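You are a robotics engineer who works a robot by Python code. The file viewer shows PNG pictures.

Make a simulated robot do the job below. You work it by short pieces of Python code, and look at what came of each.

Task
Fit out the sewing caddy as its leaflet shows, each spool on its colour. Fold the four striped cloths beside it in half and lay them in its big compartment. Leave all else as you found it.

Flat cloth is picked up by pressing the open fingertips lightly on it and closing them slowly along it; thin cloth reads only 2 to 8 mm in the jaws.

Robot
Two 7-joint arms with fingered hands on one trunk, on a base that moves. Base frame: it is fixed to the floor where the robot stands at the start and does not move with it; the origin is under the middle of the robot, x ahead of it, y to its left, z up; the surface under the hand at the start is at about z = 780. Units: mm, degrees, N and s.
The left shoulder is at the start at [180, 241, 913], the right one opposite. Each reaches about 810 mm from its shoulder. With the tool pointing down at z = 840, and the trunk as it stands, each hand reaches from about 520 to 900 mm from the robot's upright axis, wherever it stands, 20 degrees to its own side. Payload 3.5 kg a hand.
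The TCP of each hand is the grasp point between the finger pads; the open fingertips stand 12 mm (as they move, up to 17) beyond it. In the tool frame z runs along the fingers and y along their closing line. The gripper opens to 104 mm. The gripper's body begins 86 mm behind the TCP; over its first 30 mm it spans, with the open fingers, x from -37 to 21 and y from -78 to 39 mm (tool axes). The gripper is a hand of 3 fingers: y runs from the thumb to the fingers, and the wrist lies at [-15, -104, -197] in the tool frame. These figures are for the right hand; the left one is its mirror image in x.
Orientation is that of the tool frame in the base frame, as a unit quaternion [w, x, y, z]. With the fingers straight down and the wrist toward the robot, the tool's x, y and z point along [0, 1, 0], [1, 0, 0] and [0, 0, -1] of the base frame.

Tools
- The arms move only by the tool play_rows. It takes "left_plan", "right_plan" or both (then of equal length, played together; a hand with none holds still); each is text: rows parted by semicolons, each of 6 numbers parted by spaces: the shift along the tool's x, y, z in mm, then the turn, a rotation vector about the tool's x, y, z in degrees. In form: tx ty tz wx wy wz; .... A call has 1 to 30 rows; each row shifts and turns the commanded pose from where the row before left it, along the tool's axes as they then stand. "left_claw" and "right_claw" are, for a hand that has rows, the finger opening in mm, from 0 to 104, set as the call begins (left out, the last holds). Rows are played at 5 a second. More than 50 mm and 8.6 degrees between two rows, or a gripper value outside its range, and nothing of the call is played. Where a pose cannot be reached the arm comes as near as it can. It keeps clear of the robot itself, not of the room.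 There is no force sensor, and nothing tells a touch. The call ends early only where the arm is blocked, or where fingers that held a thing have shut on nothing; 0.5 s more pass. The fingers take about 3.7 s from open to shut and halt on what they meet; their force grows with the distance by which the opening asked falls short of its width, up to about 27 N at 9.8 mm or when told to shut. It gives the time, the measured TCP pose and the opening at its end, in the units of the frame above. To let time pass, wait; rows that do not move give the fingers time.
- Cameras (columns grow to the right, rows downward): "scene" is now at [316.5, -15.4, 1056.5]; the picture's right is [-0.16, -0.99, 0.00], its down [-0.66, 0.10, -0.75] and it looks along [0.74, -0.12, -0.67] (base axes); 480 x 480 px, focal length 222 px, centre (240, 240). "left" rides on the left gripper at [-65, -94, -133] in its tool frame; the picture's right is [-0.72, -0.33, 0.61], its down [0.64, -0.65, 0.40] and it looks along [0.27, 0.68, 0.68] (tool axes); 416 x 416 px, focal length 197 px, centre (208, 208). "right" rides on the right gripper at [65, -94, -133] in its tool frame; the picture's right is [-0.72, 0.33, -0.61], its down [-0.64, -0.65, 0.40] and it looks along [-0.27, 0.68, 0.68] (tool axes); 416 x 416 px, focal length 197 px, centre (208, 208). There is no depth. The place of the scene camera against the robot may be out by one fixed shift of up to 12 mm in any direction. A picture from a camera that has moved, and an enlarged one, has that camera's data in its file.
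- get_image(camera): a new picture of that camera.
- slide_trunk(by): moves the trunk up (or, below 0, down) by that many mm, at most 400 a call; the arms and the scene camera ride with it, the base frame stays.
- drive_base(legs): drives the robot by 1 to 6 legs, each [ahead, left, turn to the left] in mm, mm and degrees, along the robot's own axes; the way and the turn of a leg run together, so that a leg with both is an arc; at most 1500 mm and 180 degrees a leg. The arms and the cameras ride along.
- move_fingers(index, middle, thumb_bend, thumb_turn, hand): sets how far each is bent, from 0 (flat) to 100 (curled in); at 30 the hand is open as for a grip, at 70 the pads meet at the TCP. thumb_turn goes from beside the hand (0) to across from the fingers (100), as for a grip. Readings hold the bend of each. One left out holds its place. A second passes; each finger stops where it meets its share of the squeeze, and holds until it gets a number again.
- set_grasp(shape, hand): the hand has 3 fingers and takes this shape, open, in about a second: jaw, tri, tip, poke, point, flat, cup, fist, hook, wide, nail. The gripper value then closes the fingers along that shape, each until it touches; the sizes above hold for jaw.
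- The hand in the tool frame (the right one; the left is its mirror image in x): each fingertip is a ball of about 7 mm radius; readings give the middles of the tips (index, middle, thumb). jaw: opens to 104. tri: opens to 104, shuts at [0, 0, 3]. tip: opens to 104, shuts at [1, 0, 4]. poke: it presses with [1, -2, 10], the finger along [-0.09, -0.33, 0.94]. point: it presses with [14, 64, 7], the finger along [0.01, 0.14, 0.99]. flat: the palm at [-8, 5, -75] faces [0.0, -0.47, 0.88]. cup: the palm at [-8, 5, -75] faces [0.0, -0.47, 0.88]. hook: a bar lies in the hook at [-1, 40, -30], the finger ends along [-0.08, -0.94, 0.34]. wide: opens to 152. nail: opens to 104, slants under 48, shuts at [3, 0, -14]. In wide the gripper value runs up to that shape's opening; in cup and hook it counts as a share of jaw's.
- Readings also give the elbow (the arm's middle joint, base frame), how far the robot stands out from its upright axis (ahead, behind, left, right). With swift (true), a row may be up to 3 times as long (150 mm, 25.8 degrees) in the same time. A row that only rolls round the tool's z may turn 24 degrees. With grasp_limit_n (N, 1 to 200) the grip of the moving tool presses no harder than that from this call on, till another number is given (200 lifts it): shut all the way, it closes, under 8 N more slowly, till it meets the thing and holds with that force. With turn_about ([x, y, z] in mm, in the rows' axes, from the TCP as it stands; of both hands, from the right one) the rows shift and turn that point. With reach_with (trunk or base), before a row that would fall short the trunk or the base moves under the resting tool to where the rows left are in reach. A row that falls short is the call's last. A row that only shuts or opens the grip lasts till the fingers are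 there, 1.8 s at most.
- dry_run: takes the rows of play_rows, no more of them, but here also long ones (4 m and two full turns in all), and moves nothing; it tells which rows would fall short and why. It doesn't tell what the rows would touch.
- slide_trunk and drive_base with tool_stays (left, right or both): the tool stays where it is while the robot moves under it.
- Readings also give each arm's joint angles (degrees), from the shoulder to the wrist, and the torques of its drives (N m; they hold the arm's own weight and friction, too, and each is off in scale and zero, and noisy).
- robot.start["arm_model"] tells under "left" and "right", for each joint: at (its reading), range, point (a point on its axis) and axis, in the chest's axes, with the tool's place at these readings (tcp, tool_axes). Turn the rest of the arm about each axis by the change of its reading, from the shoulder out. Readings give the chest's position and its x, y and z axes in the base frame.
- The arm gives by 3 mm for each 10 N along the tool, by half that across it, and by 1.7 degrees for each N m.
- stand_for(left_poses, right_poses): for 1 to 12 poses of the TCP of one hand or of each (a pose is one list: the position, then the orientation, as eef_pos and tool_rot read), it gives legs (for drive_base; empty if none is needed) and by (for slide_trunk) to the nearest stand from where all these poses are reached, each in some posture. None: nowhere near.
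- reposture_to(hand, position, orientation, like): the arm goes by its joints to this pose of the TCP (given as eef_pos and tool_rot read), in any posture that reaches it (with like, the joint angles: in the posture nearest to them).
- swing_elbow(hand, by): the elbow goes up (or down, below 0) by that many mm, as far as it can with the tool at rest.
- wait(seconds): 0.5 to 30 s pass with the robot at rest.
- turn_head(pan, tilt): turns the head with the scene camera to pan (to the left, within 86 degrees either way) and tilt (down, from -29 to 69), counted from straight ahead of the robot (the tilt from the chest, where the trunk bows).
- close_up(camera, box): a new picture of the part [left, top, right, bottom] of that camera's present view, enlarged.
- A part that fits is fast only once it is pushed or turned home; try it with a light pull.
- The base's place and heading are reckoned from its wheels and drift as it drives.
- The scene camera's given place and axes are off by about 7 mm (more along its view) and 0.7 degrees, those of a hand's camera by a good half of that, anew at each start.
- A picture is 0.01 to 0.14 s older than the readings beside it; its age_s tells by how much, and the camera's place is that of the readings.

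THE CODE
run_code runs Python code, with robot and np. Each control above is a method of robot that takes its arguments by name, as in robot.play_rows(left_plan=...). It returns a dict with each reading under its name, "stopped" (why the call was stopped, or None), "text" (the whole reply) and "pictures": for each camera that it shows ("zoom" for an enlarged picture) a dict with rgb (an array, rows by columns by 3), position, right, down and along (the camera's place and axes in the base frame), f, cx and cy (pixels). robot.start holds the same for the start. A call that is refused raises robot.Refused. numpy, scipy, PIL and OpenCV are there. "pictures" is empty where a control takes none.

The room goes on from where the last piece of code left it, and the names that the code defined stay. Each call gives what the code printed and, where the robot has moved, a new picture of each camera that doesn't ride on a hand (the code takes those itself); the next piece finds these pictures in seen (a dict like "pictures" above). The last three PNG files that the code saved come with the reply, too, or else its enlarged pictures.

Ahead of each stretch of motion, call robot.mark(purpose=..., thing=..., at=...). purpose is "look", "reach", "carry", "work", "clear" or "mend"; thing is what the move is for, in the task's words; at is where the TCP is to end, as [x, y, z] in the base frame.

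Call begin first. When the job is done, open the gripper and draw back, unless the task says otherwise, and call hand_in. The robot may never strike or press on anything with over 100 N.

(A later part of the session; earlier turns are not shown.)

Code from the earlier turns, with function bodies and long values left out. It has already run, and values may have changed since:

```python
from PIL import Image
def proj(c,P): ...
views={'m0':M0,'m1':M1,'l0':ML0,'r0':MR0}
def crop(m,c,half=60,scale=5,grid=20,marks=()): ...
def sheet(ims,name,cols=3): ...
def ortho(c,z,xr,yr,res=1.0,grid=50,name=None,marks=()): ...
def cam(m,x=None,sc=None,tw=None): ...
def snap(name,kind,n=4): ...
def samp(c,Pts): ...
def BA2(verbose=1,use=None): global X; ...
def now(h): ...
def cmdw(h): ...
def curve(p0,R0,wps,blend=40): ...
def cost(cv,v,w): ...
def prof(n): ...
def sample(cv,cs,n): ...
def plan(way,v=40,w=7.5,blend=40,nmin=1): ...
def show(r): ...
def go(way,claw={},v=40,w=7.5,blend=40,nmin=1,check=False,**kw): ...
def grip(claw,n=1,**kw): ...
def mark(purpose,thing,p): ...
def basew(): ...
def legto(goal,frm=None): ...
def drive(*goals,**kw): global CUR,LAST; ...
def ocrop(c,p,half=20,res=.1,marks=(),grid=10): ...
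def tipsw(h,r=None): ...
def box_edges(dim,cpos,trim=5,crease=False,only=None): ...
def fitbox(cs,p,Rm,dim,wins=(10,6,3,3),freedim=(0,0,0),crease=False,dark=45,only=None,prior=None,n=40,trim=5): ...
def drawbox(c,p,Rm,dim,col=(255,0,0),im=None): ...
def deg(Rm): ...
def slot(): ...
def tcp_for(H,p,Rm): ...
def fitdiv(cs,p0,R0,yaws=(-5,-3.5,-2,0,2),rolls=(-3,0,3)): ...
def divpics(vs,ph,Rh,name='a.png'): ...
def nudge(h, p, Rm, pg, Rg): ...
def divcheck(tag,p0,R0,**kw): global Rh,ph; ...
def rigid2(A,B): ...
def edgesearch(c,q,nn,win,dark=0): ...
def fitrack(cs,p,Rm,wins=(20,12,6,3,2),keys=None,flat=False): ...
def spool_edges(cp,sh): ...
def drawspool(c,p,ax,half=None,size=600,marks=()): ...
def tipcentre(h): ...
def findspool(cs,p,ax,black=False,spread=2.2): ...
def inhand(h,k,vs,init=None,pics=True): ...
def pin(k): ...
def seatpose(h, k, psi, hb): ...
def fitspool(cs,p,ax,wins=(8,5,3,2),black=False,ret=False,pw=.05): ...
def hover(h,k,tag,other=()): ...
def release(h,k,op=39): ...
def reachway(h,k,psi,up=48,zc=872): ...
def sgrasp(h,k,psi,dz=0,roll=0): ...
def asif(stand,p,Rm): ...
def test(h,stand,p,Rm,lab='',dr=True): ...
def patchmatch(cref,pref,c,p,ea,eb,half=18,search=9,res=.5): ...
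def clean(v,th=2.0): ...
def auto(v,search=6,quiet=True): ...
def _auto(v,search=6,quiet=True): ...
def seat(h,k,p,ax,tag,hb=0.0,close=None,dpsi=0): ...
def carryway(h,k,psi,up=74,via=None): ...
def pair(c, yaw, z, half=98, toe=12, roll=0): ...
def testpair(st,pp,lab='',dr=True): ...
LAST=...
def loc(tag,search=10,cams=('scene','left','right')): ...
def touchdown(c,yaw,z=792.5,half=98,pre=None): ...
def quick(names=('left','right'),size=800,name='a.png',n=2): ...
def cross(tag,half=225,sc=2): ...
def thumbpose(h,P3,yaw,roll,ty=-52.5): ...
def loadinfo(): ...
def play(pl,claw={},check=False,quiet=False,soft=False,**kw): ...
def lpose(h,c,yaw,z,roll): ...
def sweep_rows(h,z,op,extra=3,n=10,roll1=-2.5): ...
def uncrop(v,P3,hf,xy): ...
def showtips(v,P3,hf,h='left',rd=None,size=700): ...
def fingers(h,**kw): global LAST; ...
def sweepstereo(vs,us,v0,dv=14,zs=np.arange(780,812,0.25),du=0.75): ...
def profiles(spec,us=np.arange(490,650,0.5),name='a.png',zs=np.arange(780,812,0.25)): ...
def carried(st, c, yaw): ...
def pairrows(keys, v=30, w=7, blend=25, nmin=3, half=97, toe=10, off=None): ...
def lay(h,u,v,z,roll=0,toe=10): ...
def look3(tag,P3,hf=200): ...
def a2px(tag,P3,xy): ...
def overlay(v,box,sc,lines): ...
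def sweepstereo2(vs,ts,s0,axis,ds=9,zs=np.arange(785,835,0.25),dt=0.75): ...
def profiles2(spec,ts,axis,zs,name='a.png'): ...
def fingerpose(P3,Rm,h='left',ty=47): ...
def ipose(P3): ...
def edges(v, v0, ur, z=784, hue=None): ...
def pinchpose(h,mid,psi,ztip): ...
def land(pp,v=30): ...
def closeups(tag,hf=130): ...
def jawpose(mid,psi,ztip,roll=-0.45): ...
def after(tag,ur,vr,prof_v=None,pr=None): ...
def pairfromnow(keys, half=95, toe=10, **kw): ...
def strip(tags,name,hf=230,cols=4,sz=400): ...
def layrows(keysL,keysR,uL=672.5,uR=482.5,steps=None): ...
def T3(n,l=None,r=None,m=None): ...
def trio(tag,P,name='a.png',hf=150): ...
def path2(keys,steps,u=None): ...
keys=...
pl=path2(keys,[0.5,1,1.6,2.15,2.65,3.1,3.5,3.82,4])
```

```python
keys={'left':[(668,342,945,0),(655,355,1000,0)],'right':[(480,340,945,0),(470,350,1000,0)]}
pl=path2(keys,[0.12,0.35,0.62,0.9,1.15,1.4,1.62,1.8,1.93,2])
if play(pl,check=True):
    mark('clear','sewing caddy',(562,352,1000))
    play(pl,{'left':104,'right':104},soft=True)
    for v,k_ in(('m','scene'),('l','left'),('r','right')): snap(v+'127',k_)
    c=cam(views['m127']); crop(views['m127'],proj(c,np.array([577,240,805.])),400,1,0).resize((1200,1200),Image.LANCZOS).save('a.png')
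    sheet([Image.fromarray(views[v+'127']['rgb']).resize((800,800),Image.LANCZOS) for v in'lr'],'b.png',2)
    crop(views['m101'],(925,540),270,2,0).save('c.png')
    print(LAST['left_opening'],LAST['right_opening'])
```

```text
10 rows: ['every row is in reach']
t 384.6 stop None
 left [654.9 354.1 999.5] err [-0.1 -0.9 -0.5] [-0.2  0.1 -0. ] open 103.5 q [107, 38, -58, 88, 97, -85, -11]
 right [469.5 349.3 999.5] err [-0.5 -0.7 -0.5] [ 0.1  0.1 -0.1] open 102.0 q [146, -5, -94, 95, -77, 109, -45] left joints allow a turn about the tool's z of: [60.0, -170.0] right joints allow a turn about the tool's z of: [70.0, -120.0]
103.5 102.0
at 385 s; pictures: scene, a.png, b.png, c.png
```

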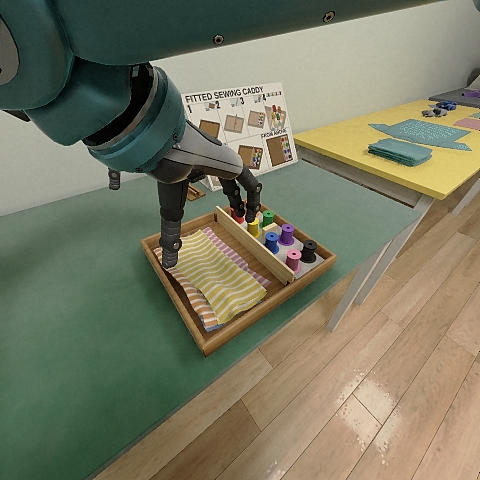

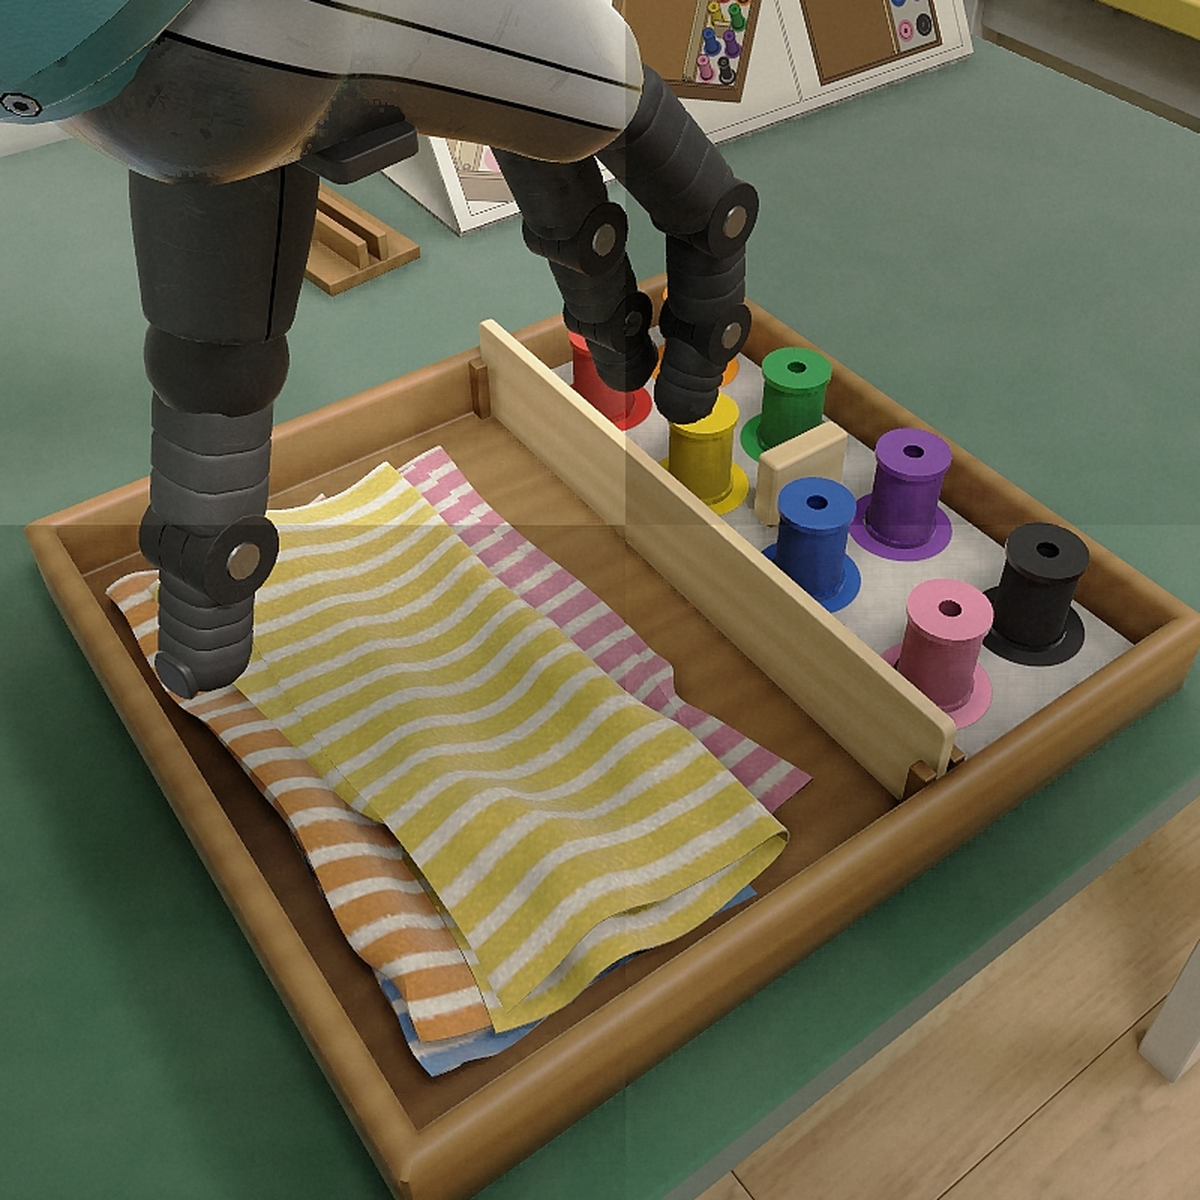

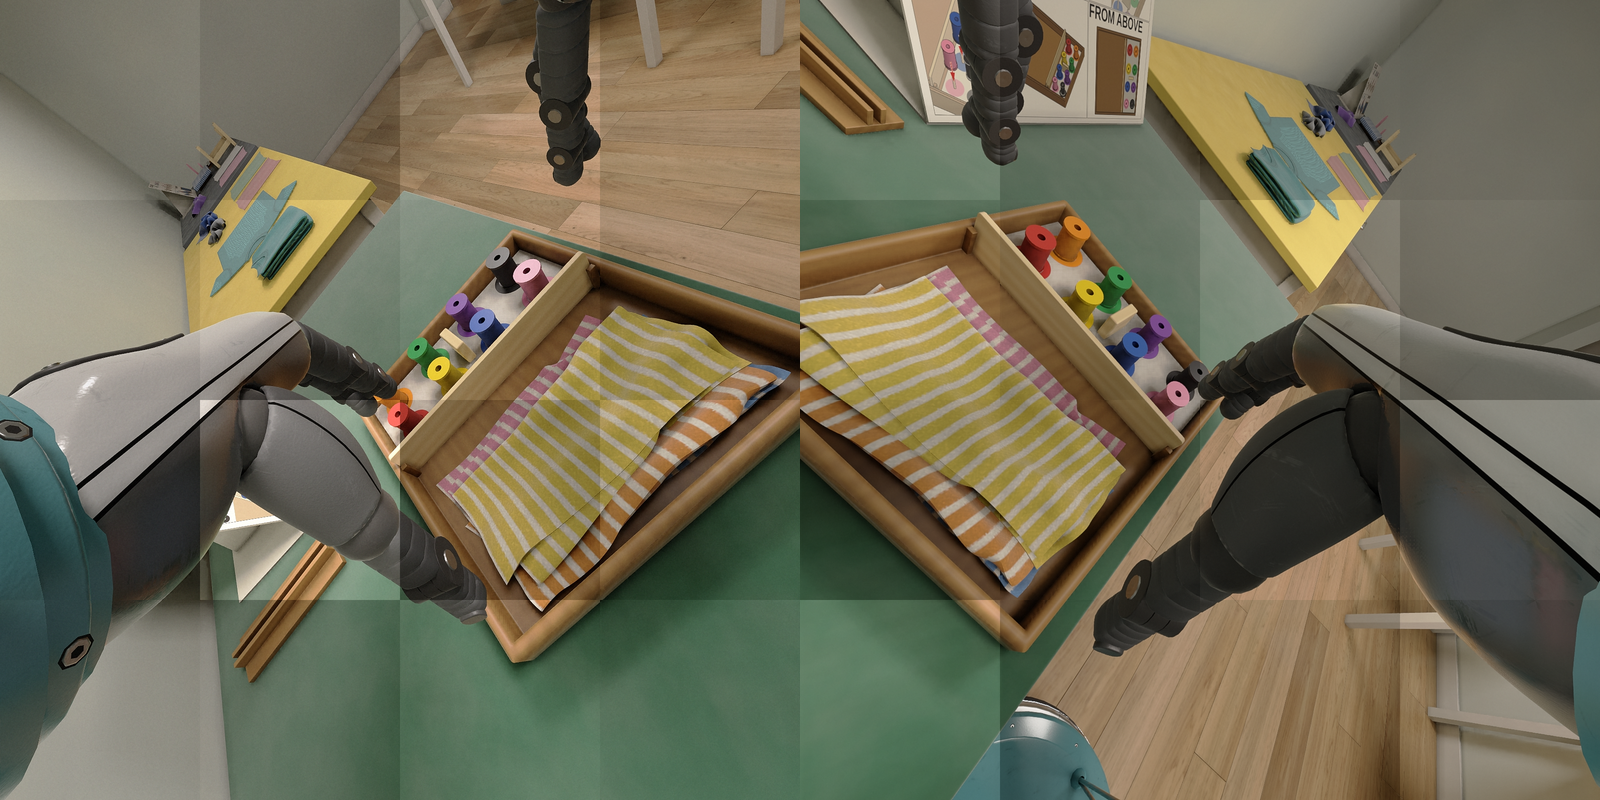

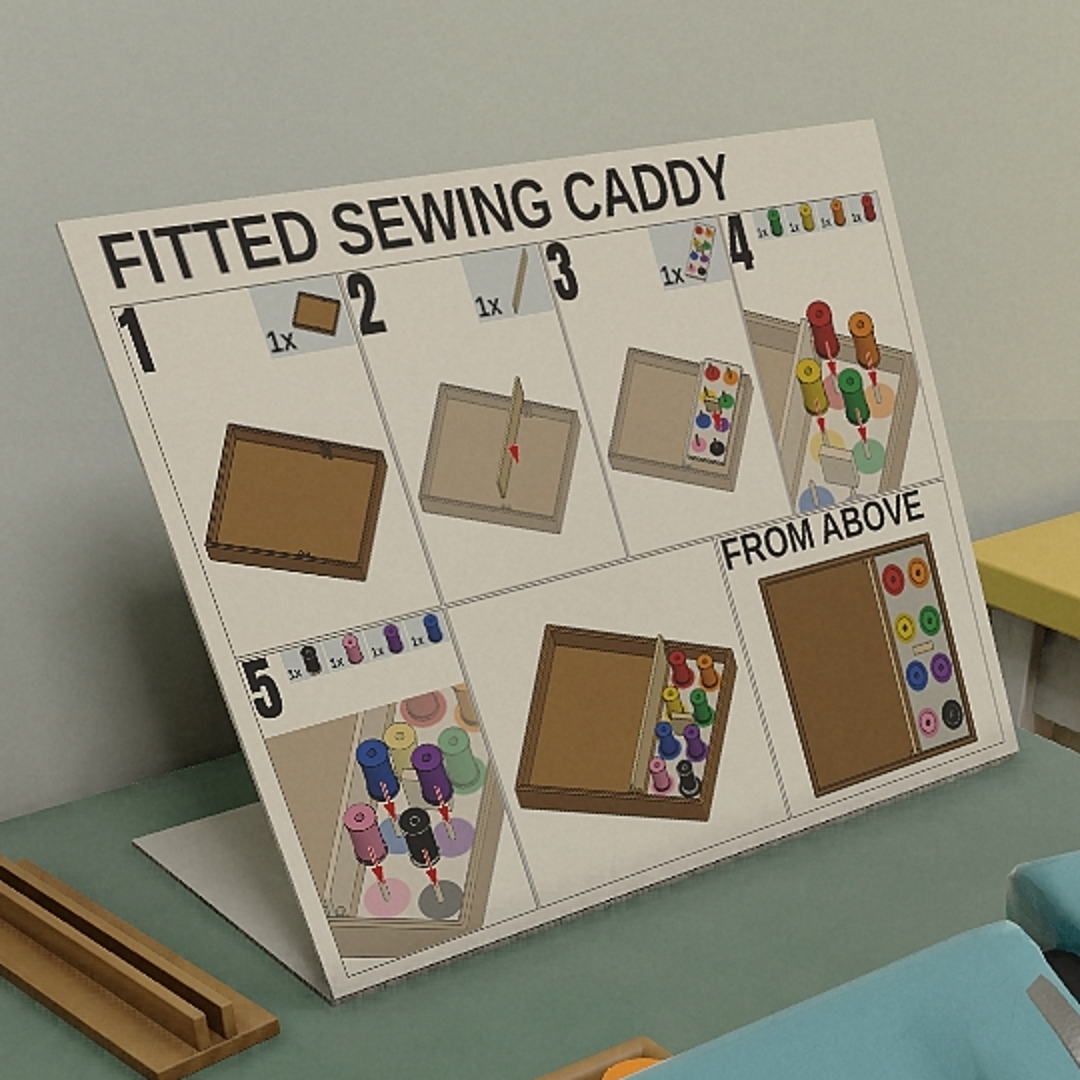

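Request:
hand_in()

```text
Handed in.
```

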